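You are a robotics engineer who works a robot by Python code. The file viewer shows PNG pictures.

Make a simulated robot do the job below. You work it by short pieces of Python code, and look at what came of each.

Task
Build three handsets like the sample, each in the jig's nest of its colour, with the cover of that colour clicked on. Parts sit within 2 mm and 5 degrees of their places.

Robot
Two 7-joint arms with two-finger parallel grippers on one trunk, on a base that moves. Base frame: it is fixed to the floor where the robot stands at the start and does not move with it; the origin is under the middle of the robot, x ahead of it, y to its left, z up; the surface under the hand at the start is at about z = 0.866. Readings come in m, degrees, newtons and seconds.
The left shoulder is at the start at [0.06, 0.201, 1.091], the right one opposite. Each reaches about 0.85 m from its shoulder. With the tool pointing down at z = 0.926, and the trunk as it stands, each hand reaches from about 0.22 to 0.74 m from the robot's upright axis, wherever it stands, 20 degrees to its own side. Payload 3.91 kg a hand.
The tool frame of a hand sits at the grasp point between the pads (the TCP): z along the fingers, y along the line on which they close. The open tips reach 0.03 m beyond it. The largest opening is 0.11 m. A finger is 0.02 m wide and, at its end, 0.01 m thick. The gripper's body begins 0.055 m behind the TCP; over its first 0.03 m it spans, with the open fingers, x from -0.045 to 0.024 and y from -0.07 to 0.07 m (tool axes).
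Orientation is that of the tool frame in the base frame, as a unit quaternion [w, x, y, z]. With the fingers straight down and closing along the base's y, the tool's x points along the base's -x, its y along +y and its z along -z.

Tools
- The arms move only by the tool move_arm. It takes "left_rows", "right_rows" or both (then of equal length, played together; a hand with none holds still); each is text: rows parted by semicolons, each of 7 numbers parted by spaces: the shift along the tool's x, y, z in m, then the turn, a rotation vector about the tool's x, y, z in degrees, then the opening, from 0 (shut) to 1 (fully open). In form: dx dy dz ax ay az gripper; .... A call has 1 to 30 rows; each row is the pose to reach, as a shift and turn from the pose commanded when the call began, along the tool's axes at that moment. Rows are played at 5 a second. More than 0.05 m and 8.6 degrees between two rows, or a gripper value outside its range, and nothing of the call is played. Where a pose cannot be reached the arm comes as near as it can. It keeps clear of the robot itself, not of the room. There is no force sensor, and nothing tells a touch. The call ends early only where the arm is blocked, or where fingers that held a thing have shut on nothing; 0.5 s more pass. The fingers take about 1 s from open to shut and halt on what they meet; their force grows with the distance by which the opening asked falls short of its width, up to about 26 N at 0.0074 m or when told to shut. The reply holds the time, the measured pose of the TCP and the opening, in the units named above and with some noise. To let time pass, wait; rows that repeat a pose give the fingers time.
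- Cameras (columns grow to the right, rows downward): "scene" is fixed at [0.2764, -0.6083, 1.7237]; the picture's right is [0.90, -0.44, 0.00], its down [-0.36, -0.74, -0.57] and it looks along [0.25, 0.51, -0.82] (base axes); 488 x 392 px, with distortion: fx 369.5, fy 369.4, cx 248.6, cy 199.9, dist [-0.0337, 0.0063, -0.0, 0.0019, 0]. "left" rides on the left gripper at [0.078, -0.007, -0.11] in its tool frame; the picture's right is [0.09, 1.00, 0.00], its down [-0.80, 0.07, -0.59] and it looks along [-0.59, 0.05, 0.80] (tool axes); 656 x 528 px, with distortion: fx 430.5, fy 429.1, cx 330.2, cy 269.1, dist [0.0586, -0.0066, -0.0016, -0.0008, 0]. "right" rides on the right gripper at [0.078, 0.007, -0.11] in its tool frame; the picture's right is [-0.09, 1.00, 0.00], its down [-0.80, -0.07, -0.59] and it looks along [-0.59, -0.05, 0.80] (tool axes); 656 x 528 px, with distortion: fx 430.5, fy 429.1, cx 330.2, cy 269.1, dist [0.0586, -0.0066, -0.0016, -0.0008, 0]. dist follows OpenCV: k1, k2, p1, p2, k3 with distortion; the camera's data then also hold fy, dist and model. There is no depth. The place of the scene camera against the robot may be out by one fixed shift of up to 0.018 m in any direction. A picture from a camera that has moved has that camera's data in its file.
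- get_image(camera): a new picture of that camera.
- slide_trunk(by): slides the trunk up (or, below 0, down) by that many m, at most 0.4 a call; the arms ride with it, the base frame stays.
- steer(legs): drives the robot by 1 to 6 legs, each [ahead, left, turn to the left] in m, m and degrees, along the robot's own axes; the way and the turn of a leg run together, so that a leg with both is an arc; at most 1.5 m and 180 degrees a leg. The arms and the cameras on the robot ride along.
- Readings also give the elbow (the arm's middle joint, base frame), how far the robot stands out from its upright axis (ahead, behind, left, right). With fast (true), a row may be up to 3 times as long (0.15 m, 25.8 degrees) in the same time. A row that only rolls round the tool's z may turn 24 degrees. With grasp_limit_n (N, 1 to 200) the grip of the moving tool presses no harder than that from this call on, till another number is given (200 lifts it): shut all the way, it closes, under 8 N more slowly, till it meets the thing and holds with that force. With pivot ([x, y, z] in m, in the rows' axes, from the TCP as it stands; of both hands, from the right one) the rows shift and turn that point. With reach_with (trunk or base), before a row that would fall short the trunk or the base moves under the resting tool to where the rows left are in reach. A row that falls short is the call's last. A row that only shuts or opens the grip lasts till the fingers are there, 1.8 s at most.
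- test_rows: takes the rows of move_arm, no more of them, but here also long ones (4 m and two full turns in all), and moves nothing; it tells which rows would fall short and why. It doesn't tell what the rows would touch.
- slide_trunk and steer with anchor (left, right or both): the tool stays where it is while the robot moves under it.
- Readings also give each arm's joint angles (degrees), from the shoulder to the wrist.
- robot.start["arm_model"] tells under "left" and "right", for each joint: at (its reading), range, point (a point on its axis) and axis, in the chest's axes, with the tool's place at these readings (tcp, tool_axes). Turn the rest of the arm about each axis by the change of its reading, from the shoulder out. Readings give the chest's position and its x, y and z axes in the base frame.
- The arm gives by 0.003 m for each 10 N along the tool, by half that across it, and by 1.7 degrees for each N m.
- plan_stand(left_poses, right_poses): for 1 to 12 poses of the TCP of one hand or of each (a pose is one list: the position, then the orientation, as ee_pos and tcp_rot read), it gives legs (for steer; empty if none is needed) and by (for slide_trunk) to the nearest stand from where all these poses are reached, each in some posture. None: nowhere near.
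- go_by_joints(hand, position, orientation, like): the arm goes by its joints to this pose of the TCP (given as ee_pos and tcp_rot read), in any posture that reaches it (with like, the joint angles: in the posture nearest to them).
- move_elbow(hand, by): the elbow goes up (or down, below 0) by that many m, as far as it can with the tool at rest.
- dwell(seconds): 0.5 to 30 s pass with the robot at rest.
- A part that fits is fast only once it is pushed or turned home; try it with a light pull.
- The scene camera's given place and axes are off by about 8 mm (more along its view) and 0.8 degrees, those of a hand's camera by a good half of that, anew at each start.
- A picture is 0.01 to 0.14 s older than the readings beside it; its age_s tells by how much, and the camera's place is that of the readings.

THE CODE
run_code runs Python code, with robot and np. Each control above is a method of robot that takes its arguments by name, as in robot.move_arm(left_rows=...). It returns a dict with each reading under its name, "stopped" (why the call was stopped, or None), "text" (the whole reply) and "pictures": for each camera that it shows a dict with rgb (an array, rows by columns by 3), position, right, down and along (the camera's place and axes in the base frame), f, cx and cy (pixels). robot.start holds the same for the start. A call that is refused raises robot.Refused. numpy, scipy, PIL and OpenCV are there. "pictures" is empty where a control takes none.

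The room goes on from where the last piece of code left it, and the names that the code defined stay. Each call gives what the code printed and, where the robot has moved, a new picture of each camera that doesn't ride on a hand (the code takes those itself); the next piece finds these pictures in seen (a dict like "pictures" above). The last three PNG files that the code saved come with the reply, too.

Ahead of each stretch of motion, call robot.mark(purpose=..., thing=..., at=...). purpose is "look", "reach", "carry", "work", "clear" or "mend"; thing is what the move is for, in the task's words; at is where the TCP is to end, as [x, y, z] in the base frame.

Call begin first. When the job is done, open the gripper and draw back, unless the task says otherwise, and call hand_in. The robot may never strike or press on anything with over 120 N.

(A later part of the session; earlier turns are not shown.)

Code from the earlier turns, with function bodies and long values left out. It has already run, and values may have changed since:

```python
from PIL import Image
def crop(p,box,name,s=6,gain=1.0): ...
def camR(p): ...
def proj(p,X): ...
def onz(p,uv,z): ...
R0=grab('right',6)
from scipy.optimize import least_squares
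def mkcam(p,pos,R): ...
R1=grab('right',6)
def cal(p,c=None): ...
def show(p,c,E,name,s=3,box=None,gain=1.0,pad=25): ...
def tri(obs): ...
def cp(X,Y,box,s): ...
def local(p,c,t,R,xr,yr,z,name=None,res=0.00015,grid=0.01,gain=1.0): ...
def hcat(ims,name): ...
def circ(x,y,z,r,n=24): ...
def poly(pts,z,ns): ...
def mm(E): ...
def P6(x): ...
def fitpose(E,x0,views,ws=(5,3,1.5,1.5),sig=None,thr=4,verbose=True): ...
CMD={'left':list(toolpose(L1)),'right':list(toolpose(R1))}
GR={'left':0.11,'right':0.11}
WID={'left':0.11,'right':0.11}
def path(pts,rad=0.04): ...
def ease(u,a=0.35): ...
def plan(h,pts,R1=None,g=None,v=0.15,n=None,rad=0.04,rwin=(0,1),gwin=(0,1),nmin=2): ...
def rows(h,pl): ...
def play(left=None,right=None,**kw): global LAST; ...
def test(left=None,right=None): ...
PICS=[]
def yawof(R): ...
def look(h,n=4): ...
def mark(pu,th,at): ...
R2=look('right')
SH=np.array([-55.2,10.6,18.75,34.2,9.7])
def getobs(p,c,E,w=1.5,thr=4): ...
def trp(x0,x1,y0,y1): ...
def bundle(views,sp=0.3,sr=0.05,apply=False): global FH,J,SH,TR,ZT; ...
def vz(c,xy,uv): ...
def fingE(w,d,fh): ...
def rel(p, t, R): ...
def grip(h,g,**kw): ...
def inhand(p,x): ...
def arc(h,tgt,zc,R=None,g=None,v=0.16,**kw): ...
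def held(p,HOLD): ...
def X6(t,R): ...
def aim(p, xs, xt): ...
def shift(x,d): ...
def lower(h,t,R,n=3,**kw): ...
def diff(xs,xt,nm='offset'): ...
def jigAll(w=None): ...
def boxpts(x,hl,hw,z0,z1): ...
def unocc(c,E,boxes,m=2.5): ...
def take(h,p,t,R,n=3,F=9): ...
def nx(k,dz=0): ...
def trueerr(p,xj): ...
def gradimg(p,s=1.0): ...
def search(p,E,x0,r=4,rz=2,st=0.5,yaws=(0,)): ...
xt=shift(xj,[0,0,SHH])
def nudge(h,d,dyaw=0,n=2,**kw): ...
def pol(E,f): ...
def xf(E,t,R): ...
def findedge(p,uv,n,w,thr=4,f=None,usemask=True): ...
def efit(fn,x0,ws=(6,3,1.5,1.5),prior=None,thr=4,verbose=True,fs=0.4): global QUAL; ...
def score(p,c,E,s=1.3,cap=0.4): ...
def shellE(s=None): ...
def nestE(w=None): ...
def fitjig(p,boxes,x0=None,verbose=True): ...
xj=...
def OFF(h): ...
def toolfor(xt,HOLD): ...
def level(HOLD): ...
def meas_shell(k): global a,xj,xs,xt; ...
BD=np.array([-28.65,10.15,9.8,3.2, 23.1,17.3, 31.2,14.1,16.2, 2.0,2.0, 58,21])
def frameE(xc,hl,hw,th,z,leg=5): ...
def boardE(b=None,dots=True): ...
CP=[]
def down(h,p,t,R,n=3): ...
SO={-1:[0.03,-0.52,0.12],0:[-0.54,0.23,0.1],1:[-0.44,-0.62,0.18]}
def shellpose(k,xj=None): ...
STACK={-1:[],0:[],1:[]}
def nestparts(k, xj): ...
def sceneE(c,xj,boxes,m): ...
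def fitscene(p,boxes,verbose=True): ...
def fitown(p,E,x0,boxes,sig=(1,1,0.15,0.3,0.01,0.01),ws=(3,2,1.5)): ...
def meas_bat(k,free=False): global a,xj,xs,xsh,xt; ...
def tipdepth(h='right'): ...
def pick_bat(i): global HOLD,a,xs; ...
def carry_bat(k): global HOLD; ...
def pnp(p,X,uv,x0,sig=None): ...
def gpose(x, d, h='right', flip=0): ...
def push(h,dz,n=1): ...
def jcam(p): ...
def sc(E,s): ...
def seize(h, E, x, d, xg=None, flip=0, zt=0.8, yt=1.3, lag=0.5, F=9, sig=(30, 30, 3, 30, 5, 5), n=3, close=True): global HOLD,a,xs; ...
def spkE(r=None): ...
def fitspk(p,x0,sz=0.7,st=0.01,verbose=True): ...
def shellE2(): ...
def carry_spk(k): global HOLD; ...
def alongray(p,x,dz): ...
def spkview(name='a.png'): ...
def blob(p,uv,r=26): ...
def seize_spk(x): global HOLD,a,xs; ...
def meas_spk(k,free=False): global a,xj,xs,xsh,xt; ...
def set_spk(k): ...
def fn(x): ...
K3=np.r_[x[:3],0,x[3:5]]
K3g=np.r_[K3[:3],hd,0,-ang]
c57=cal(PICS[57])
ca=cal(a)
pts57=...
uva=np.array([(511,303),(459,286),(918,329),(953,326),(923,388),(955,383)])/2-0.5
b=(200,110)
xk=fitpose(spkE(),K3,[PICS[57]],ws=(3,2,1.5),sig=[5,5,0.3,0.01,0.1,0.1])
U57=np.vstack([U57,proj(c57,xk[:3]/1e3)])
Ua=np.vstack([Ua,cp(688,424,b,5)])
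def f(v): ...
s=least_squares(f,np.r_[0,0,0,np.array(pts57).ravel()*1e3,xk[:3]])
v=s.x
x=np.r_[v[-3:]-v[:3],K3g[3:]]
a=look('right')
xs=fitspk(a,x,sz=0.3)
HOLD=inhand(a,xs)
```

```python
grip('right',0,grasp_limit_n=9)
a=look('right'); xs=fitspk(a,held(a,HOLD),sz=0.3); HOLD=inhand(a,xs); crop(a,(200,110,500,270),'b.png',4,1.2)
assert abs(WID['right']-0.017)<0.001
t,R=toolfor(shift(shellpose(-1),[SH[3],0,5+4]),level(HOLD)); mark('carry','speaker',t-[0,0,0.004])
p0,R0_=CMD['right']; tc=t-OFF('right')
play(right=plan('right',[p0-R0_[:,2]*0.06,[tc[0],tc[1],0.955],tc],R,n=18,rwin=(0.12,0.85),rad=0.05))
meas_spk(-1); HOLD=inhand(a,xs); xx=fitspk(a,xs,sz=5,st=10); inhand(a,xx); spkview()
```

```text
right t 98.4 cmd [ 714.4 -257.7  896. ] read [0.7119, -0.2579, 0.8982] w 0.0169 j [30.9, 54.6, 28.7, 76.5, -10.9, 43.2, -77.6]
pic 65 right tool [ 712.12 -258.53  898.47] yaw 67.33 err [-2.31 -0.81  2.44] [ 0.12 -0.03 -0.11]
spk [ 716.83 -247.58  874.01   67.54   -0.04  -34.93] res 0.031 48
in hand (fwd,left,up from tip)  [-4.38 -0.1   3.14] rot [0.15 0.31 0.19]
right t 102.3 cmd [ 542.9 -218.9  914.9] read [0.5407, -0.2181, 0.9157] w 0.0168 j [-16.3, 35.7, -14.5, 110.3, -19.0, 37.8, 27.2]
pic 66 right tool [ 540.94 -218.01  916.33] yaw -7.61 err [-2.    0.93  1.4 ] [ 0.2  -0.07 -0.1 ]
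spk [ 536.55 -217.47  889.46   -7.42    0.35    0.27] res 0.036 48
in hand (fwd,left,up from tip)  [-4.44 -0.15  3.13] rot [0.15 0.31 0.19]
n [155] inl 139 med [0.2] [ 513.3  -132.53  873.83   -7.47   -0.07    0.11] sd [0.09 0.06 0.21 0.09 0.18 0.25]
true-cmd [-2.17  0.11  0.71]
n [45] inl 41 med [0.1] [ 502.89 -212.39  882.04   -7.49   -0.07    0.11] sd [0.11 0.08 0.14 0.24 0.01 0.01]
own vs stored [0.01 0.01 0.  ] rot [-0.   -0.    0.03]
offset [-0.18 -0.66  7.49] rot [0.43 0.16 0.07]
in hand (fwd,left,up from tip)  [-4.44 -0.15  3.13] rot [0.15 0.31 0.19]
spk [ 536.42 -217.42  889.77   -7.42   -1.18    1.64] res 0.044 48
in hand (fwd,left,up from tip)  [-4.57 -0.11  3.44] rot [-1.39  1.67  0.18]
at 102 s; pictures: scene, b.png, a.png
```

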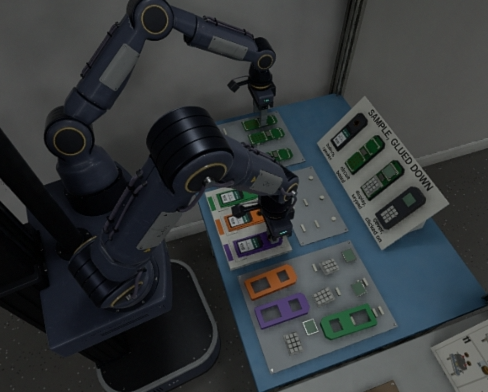

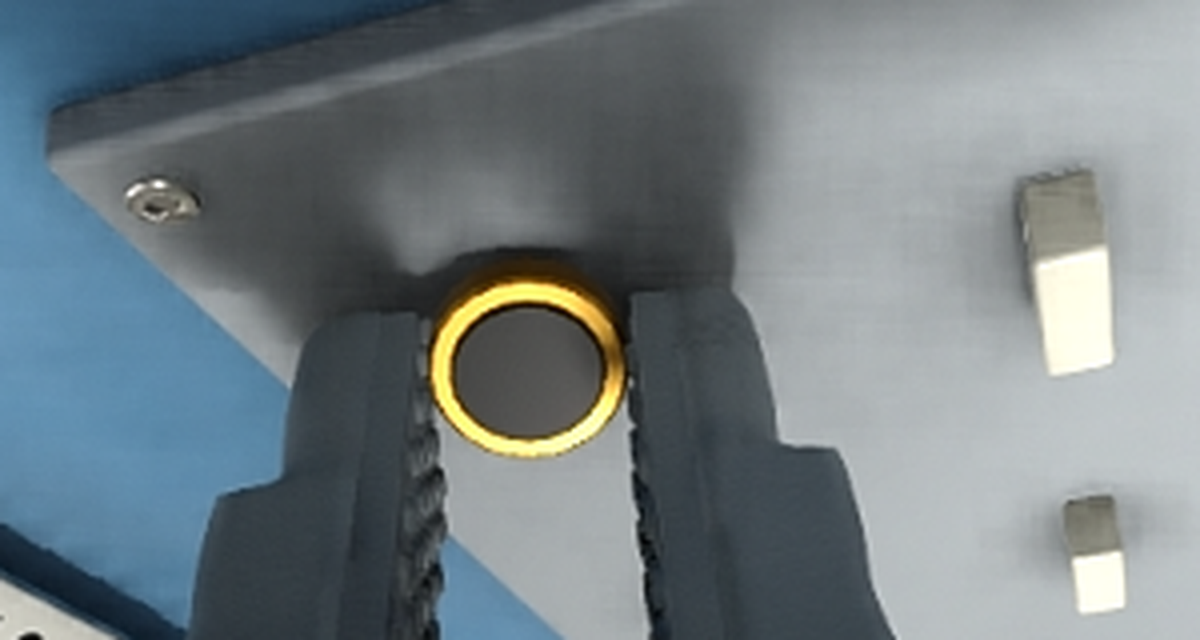

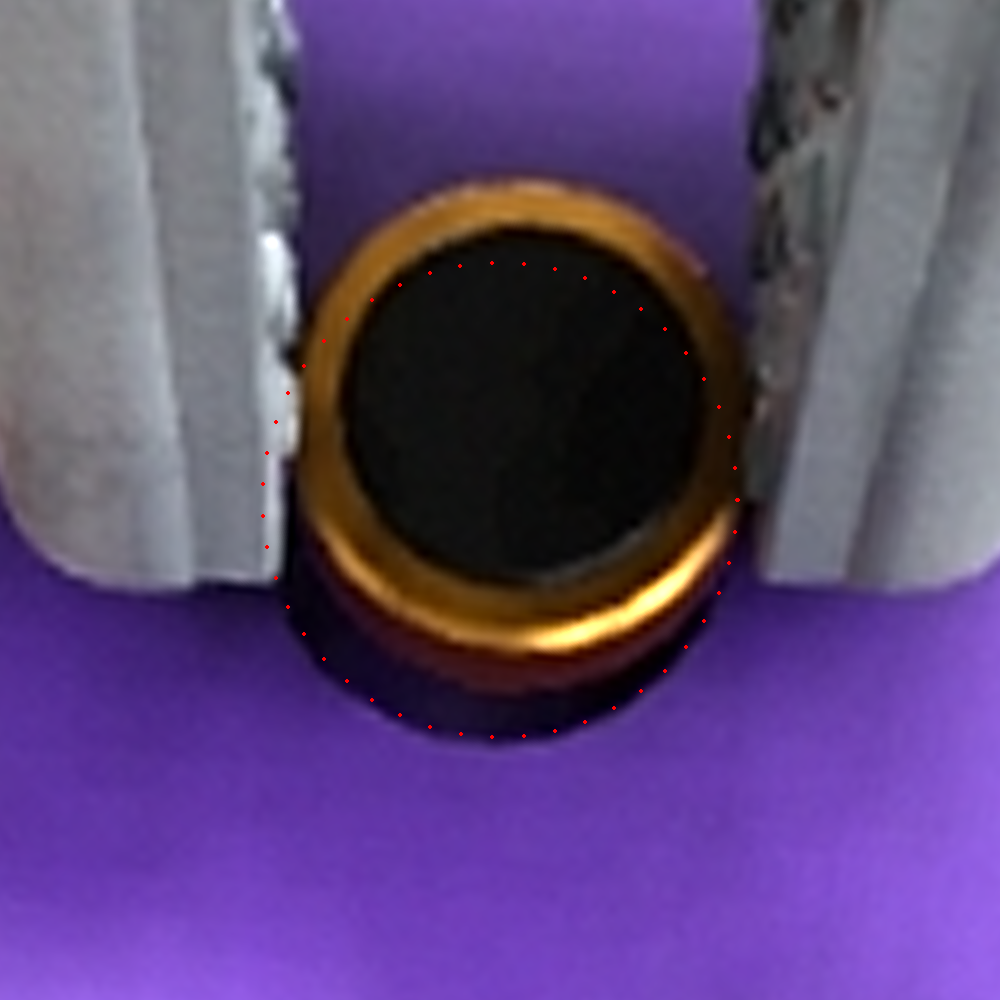

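```python
set_spk(-1)
LB=look('left')
x3=fitpose(boardE(),search(LB,boardE(),CP[2]),[LB],ws=(4,3,2,1.5),sig=[30,30,2,30]); x2=fitpose(boardE(),search(LB,boardE(),CP[1]),[LB],ws=(4,3,2,1.5),sig=[30,30,2,30])
c=cal(LB); BD0=BD.copy()
def fn(v):
    b=BD0.copy(); b[1:11]=v[7:17]; E=boardE(b); return [(LB,c,xf(E,*P6([v[0],v[1],v[6],v[2]]))),(LB,c,xf(E,*P6([v[3],v[4],v[6],v[5]])))]
v,sd=efit(fn,np.r_[x3[[0,1,3]],x2[[0,1,3]],x3[2],BD0[1:11]],(3,2,1.5),lambda v:np.r_[(v[6]-874.0)*5]); print(v.round(2),sd.round(2))
BD[1:11]=v[7:17]; x3=np.r_[v[0],v[1],v[6],v[2]]; x2=np.r_[v[3],v[4],v[6],v[5]]
hcat([local(LB,c,*P6(x),(-0.064,0.064),(-0.028,0.028),0,res=0.00009,grid=0.005,gain=1.6) for x in (x3,x2)],'b.png')
```

```text
right t 103.0 cmd [ 543.2 -218.3  912. ] read [0.54, -0.2176, 0.9156] w 0.0168 j [-16.3, 36.0, -14.5, 110.3, -19.1, 37.5, 27.3]
pic 67 right tool [ 540.23 -216.9   913.38] yaw -7.53 err [-2.97  1.41  1.35] [ 0.05  0.01 -0.02]
spk [ 535.82 -216.43  886.5    -7.34    0.19    0.32] res 0.035 48
in hand (fwd,left,up from tip)  [-4.42 -0.14  3.12] rot [0.15 0.31 0.19]
n [145] inl 138 med [0.17] [ 512.39 -132.5   872.58   -7.42   -0.26    0.17] sd [0.09 0.06 0.2  0.08 0.19 0.25]
true-cmd [-2.35  0.41  1.7 ]
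n [42] inl 41 med [0.12] [ 502.06 -212.34  881.06   -7.43   -0.26    0.17] sd [0.11 0.08 0.14 0.24 0.01 0.01]
own vs stored [0.03 0.01 0.01] rot [-0.   -0.    0.04]
offset [-0.21  0.28  5.55] rot [0.45 0.15 0.09]
right t 103.8 cmd [ 543.2 -218.3  912. ] read [0.5422, -0.2178, 0.9145] w 0.0243 j [-16.2, 36.1, -14.5, 110.2, -19.0, 37.6, 27.2]
pic 68 right tool [ 541.15 -217.33  914.1 ] yaw -7.55 err [-2.04  0.98  2.08] [ 0.04 -0.01 -0.04]
spk [ 536.38 -217.11  881.49   -7.37    0.19    0.31] res 0.035 48
in hand (fwd,left,up from tip)  [-4.76 -0.43 -2.61] rot [0.14 0.31 0.19]
n [136] inl 125 med [0.15] [ 512.77 -132.49  873.61   -7.43   -0.24    0.15] sd [0.09 0.06 0.22 0.08 0.21 0.27]
true-cmd [-1.77 -0.01  1.41]
n [42] inl 41 med [0.08] [ 502.42 -212.33  882.06   -7.46   -0.24    0.15] sd [0.1  0.08 0.14 0.23 0.01 0.01]
own vs stored [0.02 0.01 0.01] rot [-0.   -0.    0.02]
offset [ 0.1  -0.33 -0.48] rot [0.43 0.15 0.09]
pic 69 left tool [708.18 183.66 924.14] yaw -7.90 err [-3.26  1.29  0.21] [-0.14 -0.1   0.04]
n [272] inl 174 med [0.39] [708.98 183.6  874.65  -7.1 ] sd [0.08 0.05 0.2  0.09]
n [182] inl 85 med [0.63] [701.42 119.7  873.8   -7.27] sd [0.11 0.18 0.37 0.16]
n [272, 187] inl 454 med [0.08, 0.07] [709.08 183.7   -7.2  701.21 119.92  -7.16 874.    10.21   9.83   2.99  23.5   17.49  31.38  14.45  16.48   1.68   2.21] [0.07 0.05 0.08 0.06 0.11 0.12 0.2  0.03 0.04 0.02 0.06 0.07 0.14 0.09 0.1  0.06 0.15]
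at 104 s; pictures: scene, a.png, b.png
```

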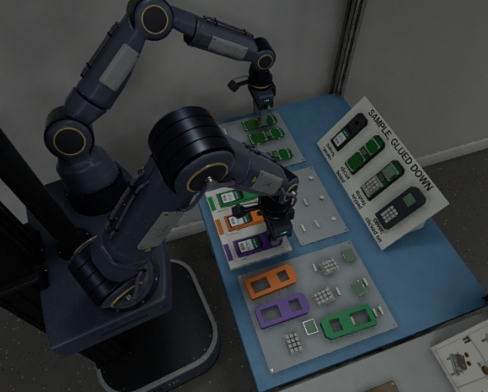

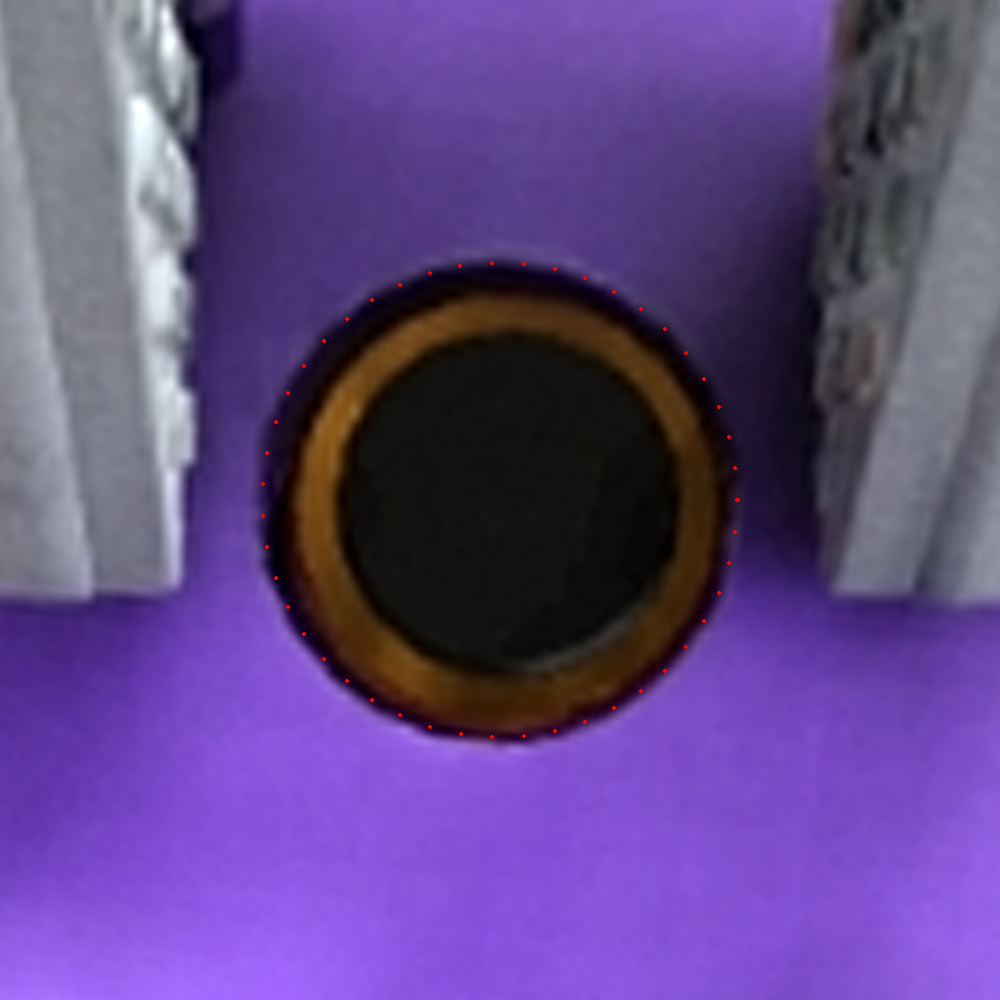

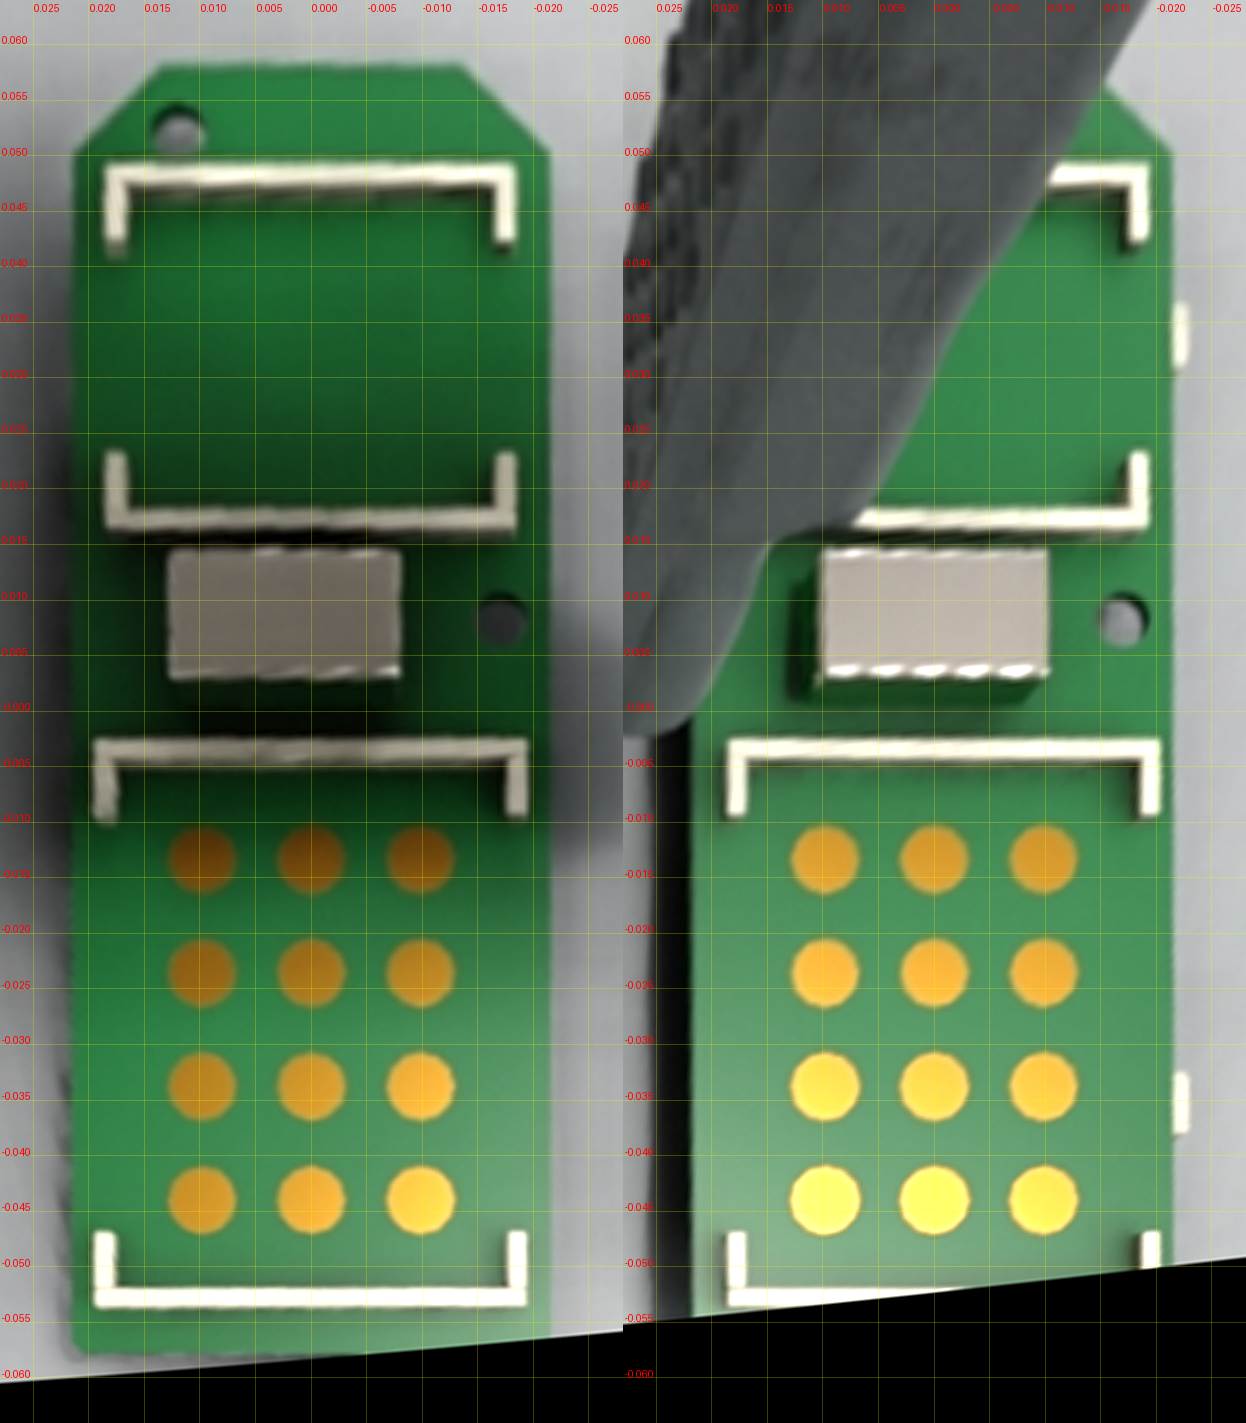

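```python
STACK[-1].append('spk'); SO[0]=[-0.75,0.3,0.12]; CP[2]=x3; CP[1]=x2
crop(R2,(290,15,520,280),'a.png',5,1.2); crop(R1,(70,0,360,290),'b.png',5,1.2); crop(PICS[23],(0,90,160,350),'c.png',5,1.2)
```

```text
at 104 s; pictures: a.png, b.png, c.png
```

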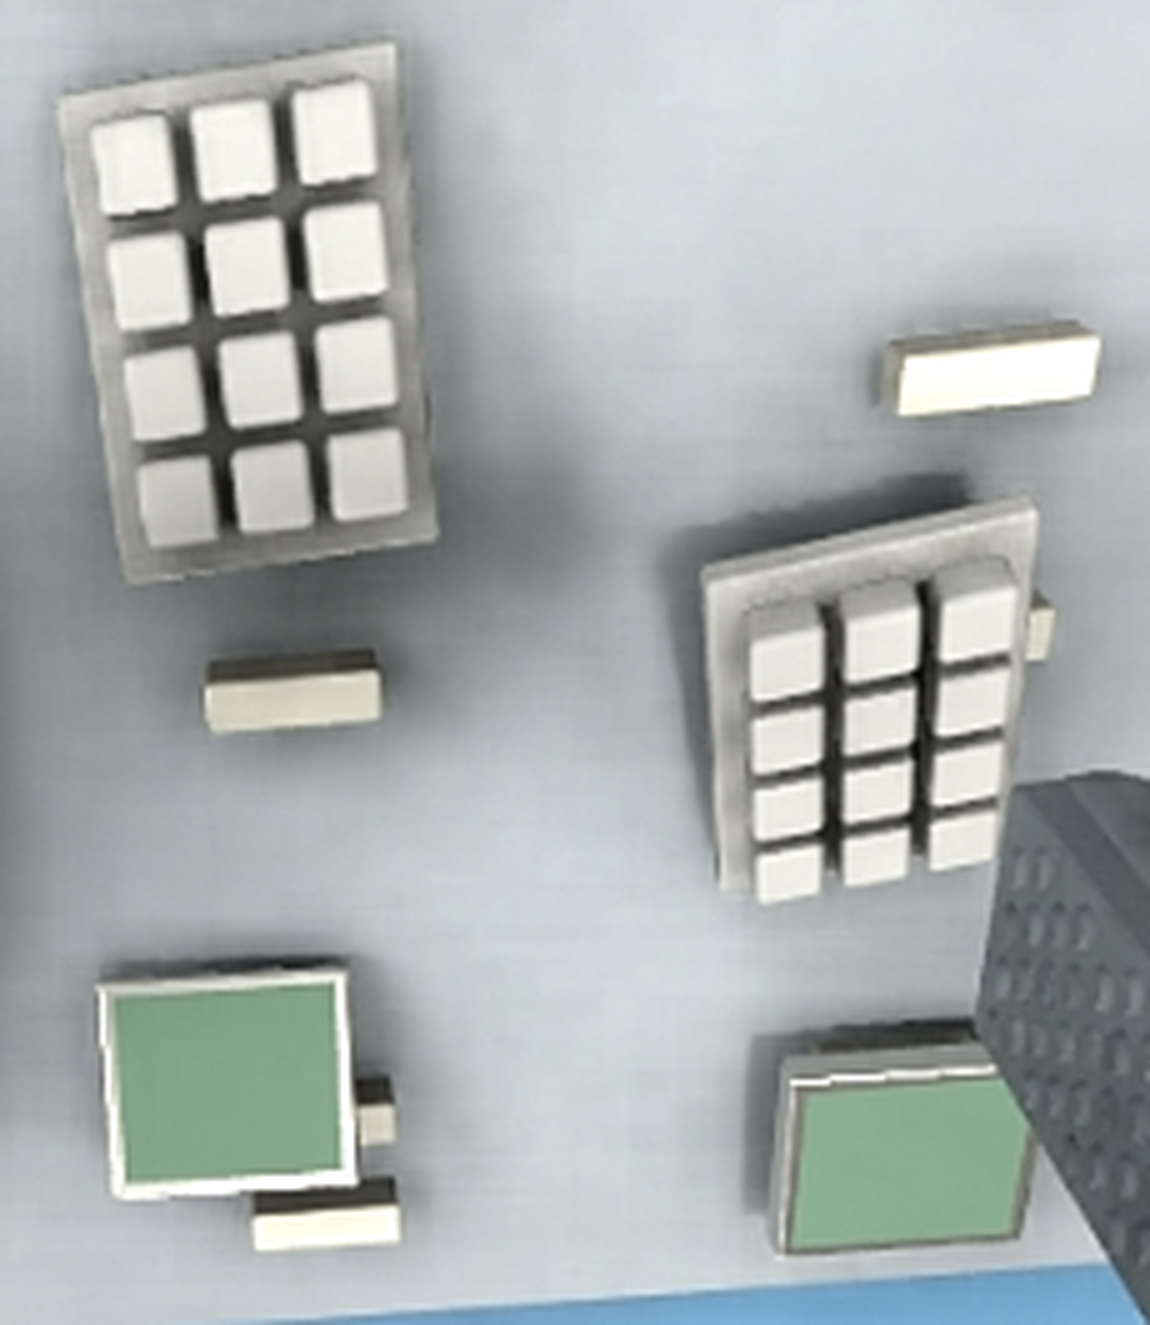

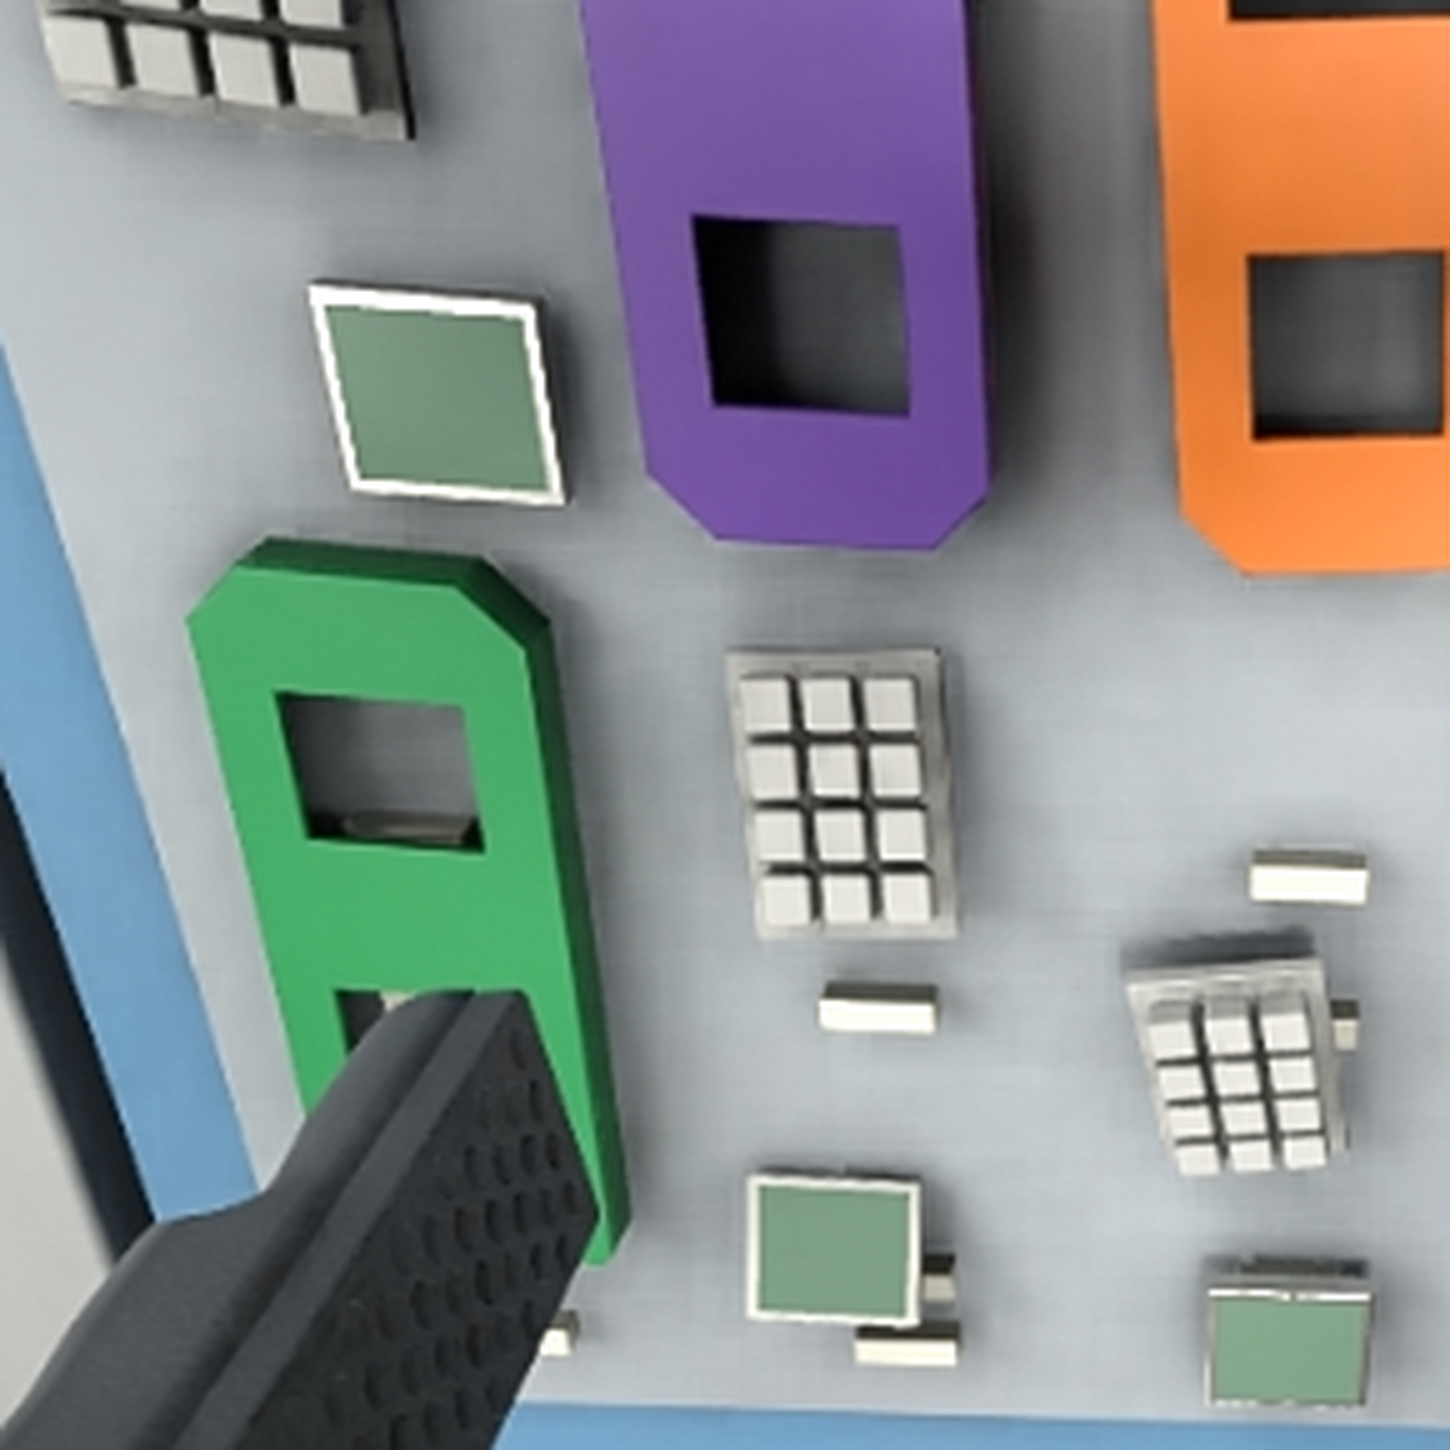

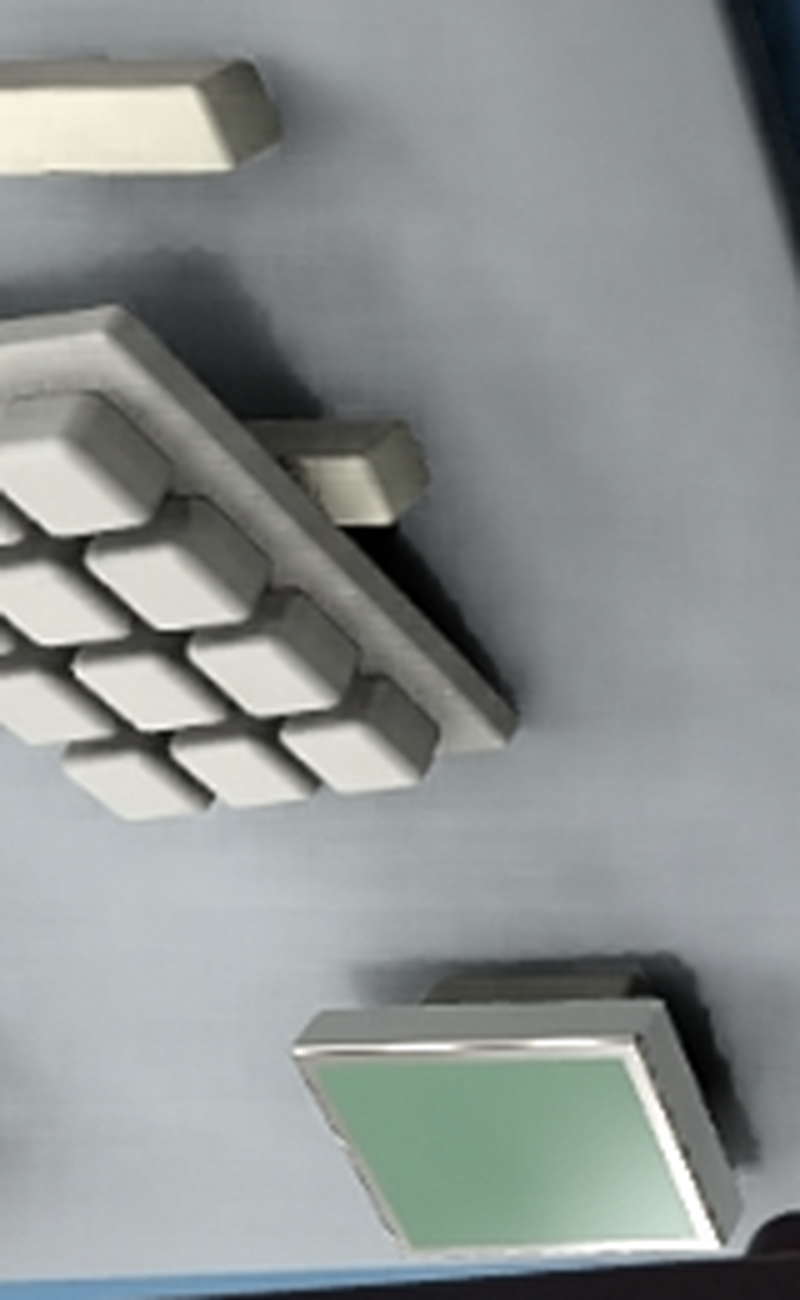

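```python
b2,b1,b3=(290,15),(70,0),(0,90); c1_,c2_,c3_=cal(R1),cal(R2),cal(PICS[23])
def quad(Q):
    Q=np.array(Q); ex=(Q[2]+Q[3]-Q[0]-Q[1])/2; ey=(Q[1]+Q[2]-Q[0]-Q[3])/2; L,W=np.linalg.norm(ex),np.linalg.norm(ey)
    u,s,vt=np.linalg.svd(np.stack([ex/L,ey/W,np.cross(ex/L,ey/W)],1)); x=X6(Q.mean(0),u@vt); print(x.round(1),'size',round(L*1e3,2),round(W*1e3,2)); return x
D1=quad([tri([(c1_,cp(*u,b1,5)),(c3_,cp(*v,b3,5))])[0] for u,v in [((1215,1298),(312,1064)),((1368,1301),(623,1059)),((1362,1404),(698,1240)),((1213,1402),(413,1248))]])
D2=quad([tri([(c1_,cp(*u,b1,5)),(c2_,cp(*v,b2,5))])[0] for u,v in [((758,1184),(112,996)),((910,1188),(335,980)),((912,1317),(344,1167)),((758,1309),(127,1183))]])
D3=quad(onz(c1_,[cp(*u,b1,5) for u in [(324,305),(524,319),(551,492),(362,477)]],0.868))
Kp1=quad([tri([(c1_,cp(*u,b1,5)),(c2_,cp(*v,b2,5))])[0] for u,v in [((1150,1020),(750,637)),((1309,1010),(1017,590)),((1327,1165),(998,858)),((1182,1174),(757,904))]])
Kp2=quad([tri([(c1_,cp(*u,b1,5)),(c2_,cp(*v,b2,5))])[0] for u,v in [((739,682),(92,122)),((913,683),(368,80)),((930,921),(408,512)),((766,922),(146,549))]])
crop(R0,(70,120,170,190),'a.png',10,1.2)
```

```text
[ 691.7 -346.9  879.5   -5.5    4.2   -1.1] size 23.99 29.22
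[ 666.7 -431.8  869.3   -8.6   -2.   -20.5] size 24.86 28.68
[ 514.4 -456.6  868.    -7.9    0.     0. ] size 23.48 27.81
[ 635.5 -350.3  877.2    1.2    4.7   12.9] size 37.17 27.44
[ 576.  -410.3  877.5   -4.9   -0.3   -8.7] size 38.71 27.16
at 104 s; pictures: a.png
```

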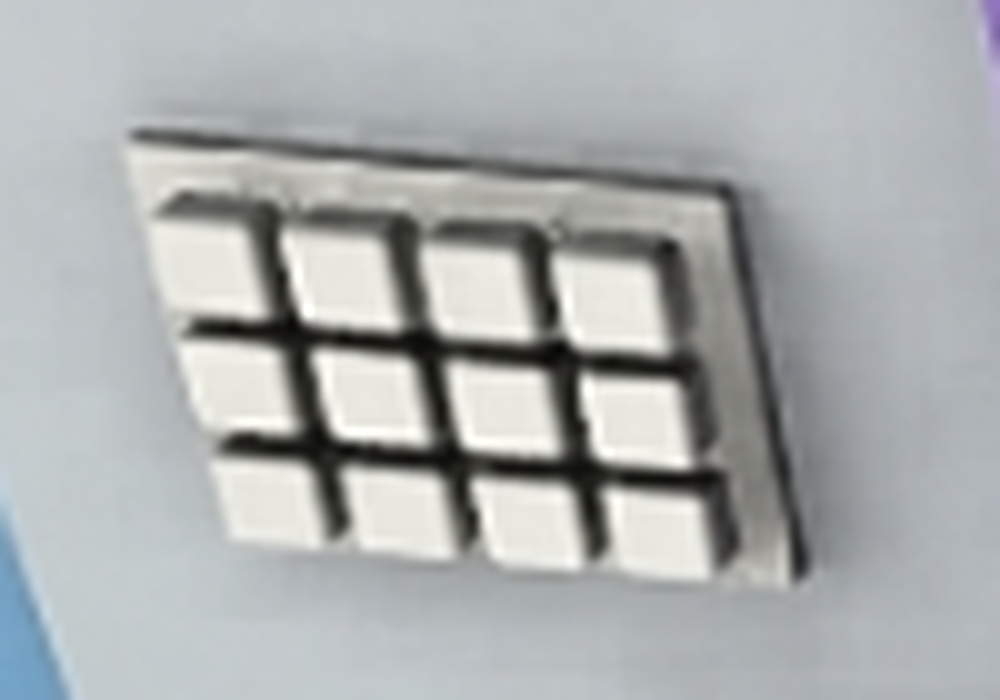

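```python
def boardE(b=None,dots=True):
    b=BD if b is None else b; E=[]
    if dots: E+=[pol(circ(b[0]+(i-1.5)*b[1],k*b[2],0,b[3],10),0) for i in range(4) for k in(-1,0,1)]
    E+=[frameE(b[0],b[4],b[5],b[9],b[10]),frameE(b[6],b[7],b[8],b[9],b[10])]
    return mm(np.vstack(E))
t,R=gpose(D3,[0,0,22]); pr=arc('right',t,0.955,R,0.039,v=0.13)
tl,Rl=rel(LB,*gpose(x3,[8,0,-2.5])); p0=CMD['left'][0]
pl=plan('left',[[tl[0],tl[1],p0[2]-0.008],tl],Rl,n=5,rwin=(0,0.5),rad=0.008)
pl=[(CMD['left'][0],CMD['left'][1],GR['left'])]*(len(pr)-len(pl))+pl
mark('reach','circuit board',tl)
play(pl,pr)
a=look('left'); xs=fitpose(boardE(),np.r_[search(a,boardE(),x3),0,0],[a],ws=(4,3,2,1.5),sig=[30,30,3,30,5,5]); HOLD=inhand(a,xs)
show(a,cal(a),xf(boardE(),*P6(xs)),'a.png',2,(0,0,656,360),1.6)
RD=look('right'); crop(RD,(0,0,656,360),'b.png',2,1.2)
```

```text
left t 107.1 cmd [720.3 181.4 901.3] read [0.7189, 0.1822, 0.9019] w 0.0546 j [-0.8, 56.4, -4.5, 65.3, -19.0, 59.0, 0.7]
right t 107.1 cmd [ 516.3 -457.4  917.8] read [0.5144, -0.4572, 0.9198] w 0.0392 j [15.6, 27.6, -17.5, 102.3, -13.7, 41.8, -13.0]
pic 70 left tool [716.73 181.8  902.77] yaw -7.43 err [-3.55  0.4   1.48] [-0.18 -0.15 -0.19]
n [242] inl 235 med [0.09] [708.77 183.56 874.15  -7.25  -0.07  -0.05] sd [0.08 0.04 0.2  0.08 0.52 0.21]
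in hand (fwd,left,up from tip)  [-8.14  0.73  1.38] rot [-0.04  0.    0.18]
pic 71 right tool [ 514.92 -458.01  918.74] yaw -8.05 err [-1.37 -0.58  0.94] [ 0.14  0.08 -0.11]
at 107 s; pictures: scene, a.png, b.png
```

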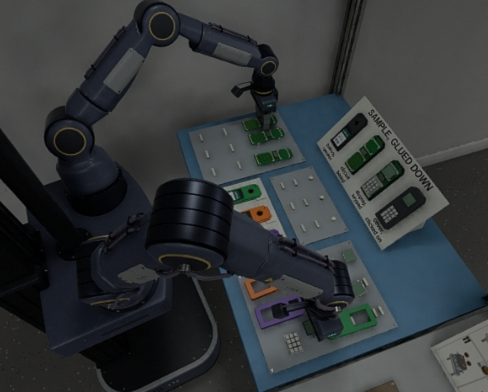

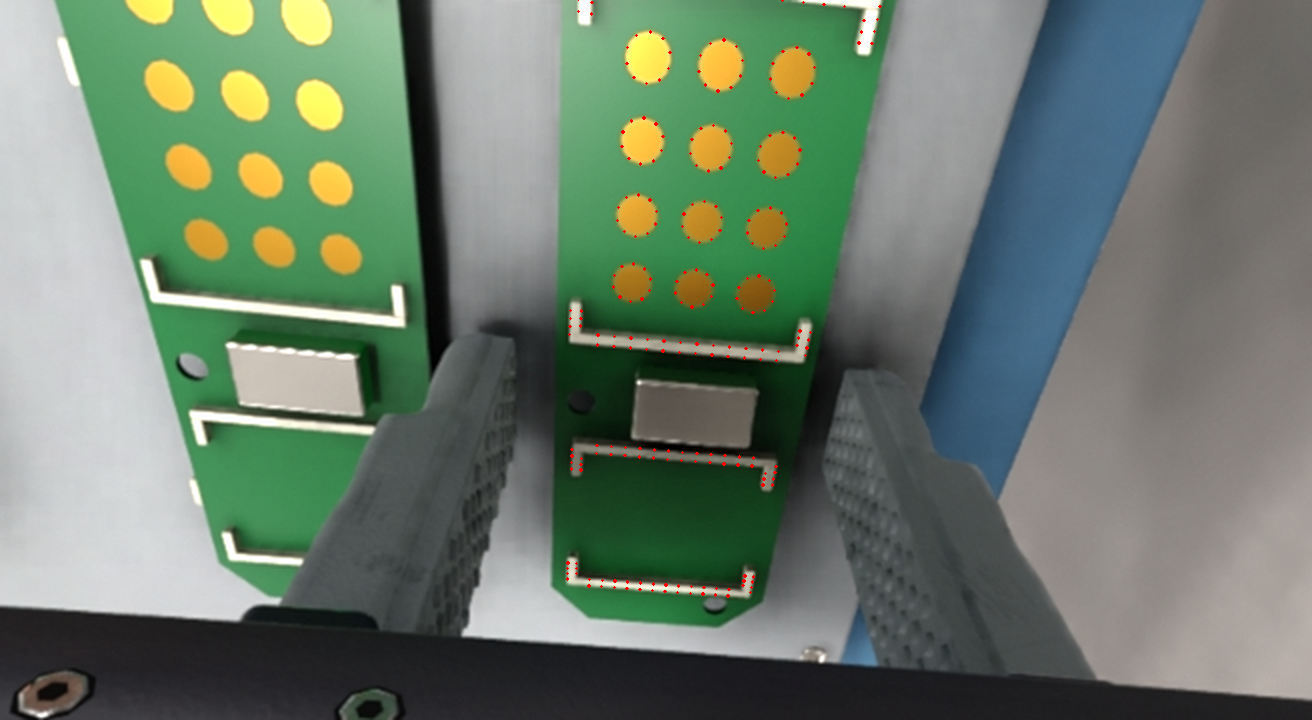

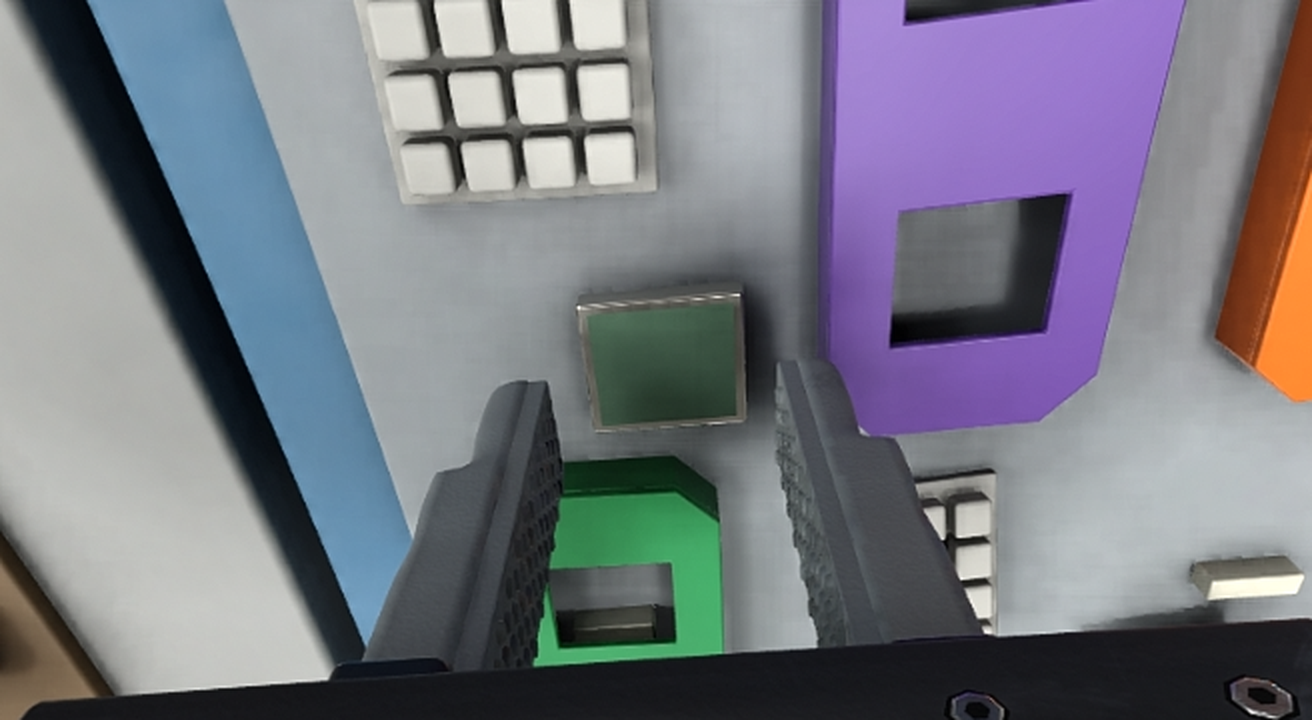

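```python
p0,R0_=CMD['left']; p1=p0+[0,0,-0.0008]
play(left=[(p1,R0_,GR['left']),(p1,R0_,0)],grasp_limit_n=9)
a=look('left'); xs=fitpose(boardE(),search(a,boardE(),xs),[a],ws=(4,3,2,1.5),sig=[30,30,3,30,5,5]); HOLD=inhand(a,xs)
# pins from the earlier close pictures
ims=[]
for i,k in ((54,1),(60,0),(60,1),(60,-1),(56,0)):
    p=PICS[i]; s=fitown(p,shellE(),shellpose(k,p['xj']),[]); t,R=P6(s); print(R.T@(cal(p)['position']-t)*1e3)
    ims.append([local(p,cal(p),*P6(shift(s,[*q,0])),(-0.006,0.009),(-0.0075,0.0075),0,res=0.00005,grid=0.005,gain=1.8) for q in ((8.2,-17),(52.2,11.9))])
o=Image.new('RGB',(1520,610))
for i,r_ in enumerate(ims):
    for j,im in enumerate(r_): o.paste(im,(i*304,j*304))
o.save('a.png')
```

```text
left t 109.0 cmd [720.3 181.4 900.5] read [0.7166, 0.1816, 0.903] w 0.0423 j [-0.9, 56.7, -4.6, 64.9, -19.0, 59.4, 0.8]
pic 72 left tool [717.44 181.56 902.35] yaw -7.48 err [-2.83  0.15  1.86] [-0.02  0.16 -0.24]
n [241] inl 233 med [0.09] [709.   182.86 875.08  -7.33   0.08   0.1 ] sd [0.08 0.04 0.2  0.08 0.52 0.21]
in hand (fwd,left,up from tip)  [-8.41  0.15  2.69] rot [-0.01 -0.17  0.14]
n [56] inl 52 med [0.18] [523.65 -55.91 880.61  -7.25   0.12  -0.11] sd [0.11 0.08 0.14 0.2  0.01 0.01]
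own vs stored [-0.01 -0.02  0.  ] rot [0.   0.   0.03]
[-40.94370426   4.57716977 144.86792563]
n [61] inl 59 med [0.18] [ 511.89 -132.58  881.43   -7.34    0.07    0.22] sd [0.1  0.08 0.14 0.19 0.01 0.01]
own vs stored [-0.16 -0.01  0.03] rot [-0.    0.    0.02]
[-43.11229984   4.97820319 145.42276566]
n [68] inl 64 med [0.15] [522.95 -54.31 881.51  -7.29   0.07   0.22] sd [0.11 0.09 0.14 0.16 0.01 0.01]
own vs stored [0.12 0.   0.03] rot [-0.   -0.    0.07]
[-44.13901054 -74.02504835 145.42988932]
n [74] inl 71 med [0.12] [ 502.29 -212.8   881.32   -7.46    0.07    0.22] sd [0.1  0.11 0.14 0.14 0.01 0.01]
own vs stored [-0.02  0.04  0.02] rot [-0.    0.    0.07]
[-44.01676174  85.67894867 145.43510063]
n [69] inl 67 med [0.24] [ 512.82 -133.07  880.53   -7.47    0.29   -0.11] sd [0.09 0.11 0.15 0.16 0.01 0.01]
own vs stored [0.04 0.05 0.03] rot [-0.    0.    0.03]
[-37.95404274  84.43074771 140.74291064]
at 109 s; pictures: scene, a.png
```

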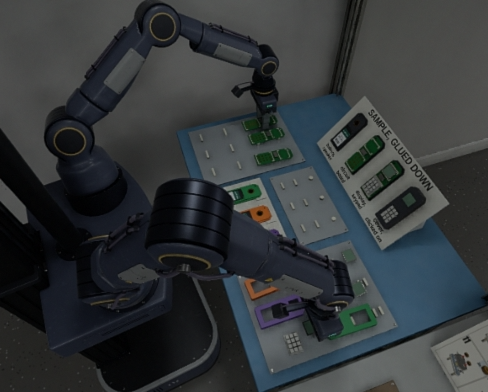

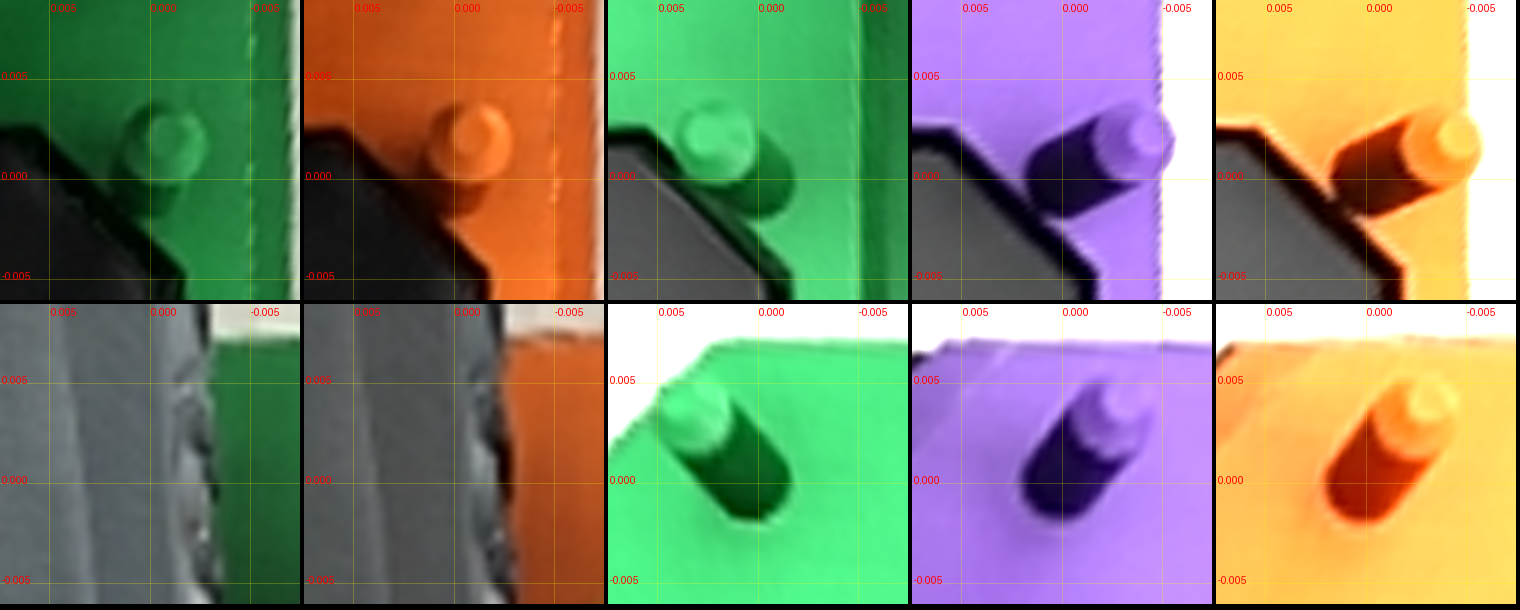

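```python
BT=1.6; BO={k:[0,0,0] for k in(-1,0,1)}
def boardpose(k,xj=None):
    y=shift(shellpose(k,xj),[BO[k][0],BO[k][1],BT]); y[3]+=BO[k][2]; return y
def meas_board(k,free=False):
    global a,xs,xj,xt
    a=look('left'); x0=held(a,HOLD)
    if free: x0=search(a,boardE(),shift(x0,[0,0,-2]),r=2,rz=3,st=0.66)
    xs=fitpose(boardE(),x0,[a],ws=(4,3,2,1.5),sig=[30,30,3,30,5,5]); inhand(a,xs); B=[boxpts(xs,58,21.5,-1.6,2)]
    xj=fitscene(a,B); xt=shift(shellpose(k,xj),[0,0,BT]); return diff(xs,xt)
def carry_board(k):
    global HOLD
    t,R=toolfor(shift(shellpose(k),[0,0,BT+8.5]),level(HOLD)); mark('carry','circuit board',t-[0,0,0.007])
    play(left=arc('left',t,0.95,R,v=0.14)); meas_board(k); HOLD=inhand(a,xs)
carry_board(-1); show(a,cal(a),a['E'],'a.png',2,(0,0,656,360),1.3)
```

```text
left t 113.9 cmd [ 513.5 -215.6  917.5] read [0.5101, -0.2155, 0.9183] w 0.0423 j [-47.4, 64.2, -0.9, 77.3, -15.9, 54.3, 50.6]
pic 73 left tool [ 510.79 -216.01  919.31] yaw -7.37 err [-2.69 -0.45  1.82] [ 0.07 -0.08  0.09]
n [241] inl 206 med [0.28] [ 502.57 -214.78  891.82   -7.22    0.18   -0.33] sd [0.1  0.05 0.24 0.09 0.55 0.24]
in hand (fwd,left,up from tip)  [-8.35  0.13  2.52] rot [ 0.1  -0.26  0.16]
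n [139] inl 129 med [0.13] [ 512.7  -133.54  873.96   -7.32   -0.24    0.14] sd [0.13 0.14 0.24 0.06 0.25 0.23]
true-cmd [-2.52 -0.49  0.71]
offset [ 0.24 -1.39  7.82] rot [ 0.42 -0.47  0.15]
in hand (fwd,left,up from tip)  [-8.35  0.13  2.52] rot [ 0.1  -0.26  0.16]
at 114 s; pictures: scene, a.png
```

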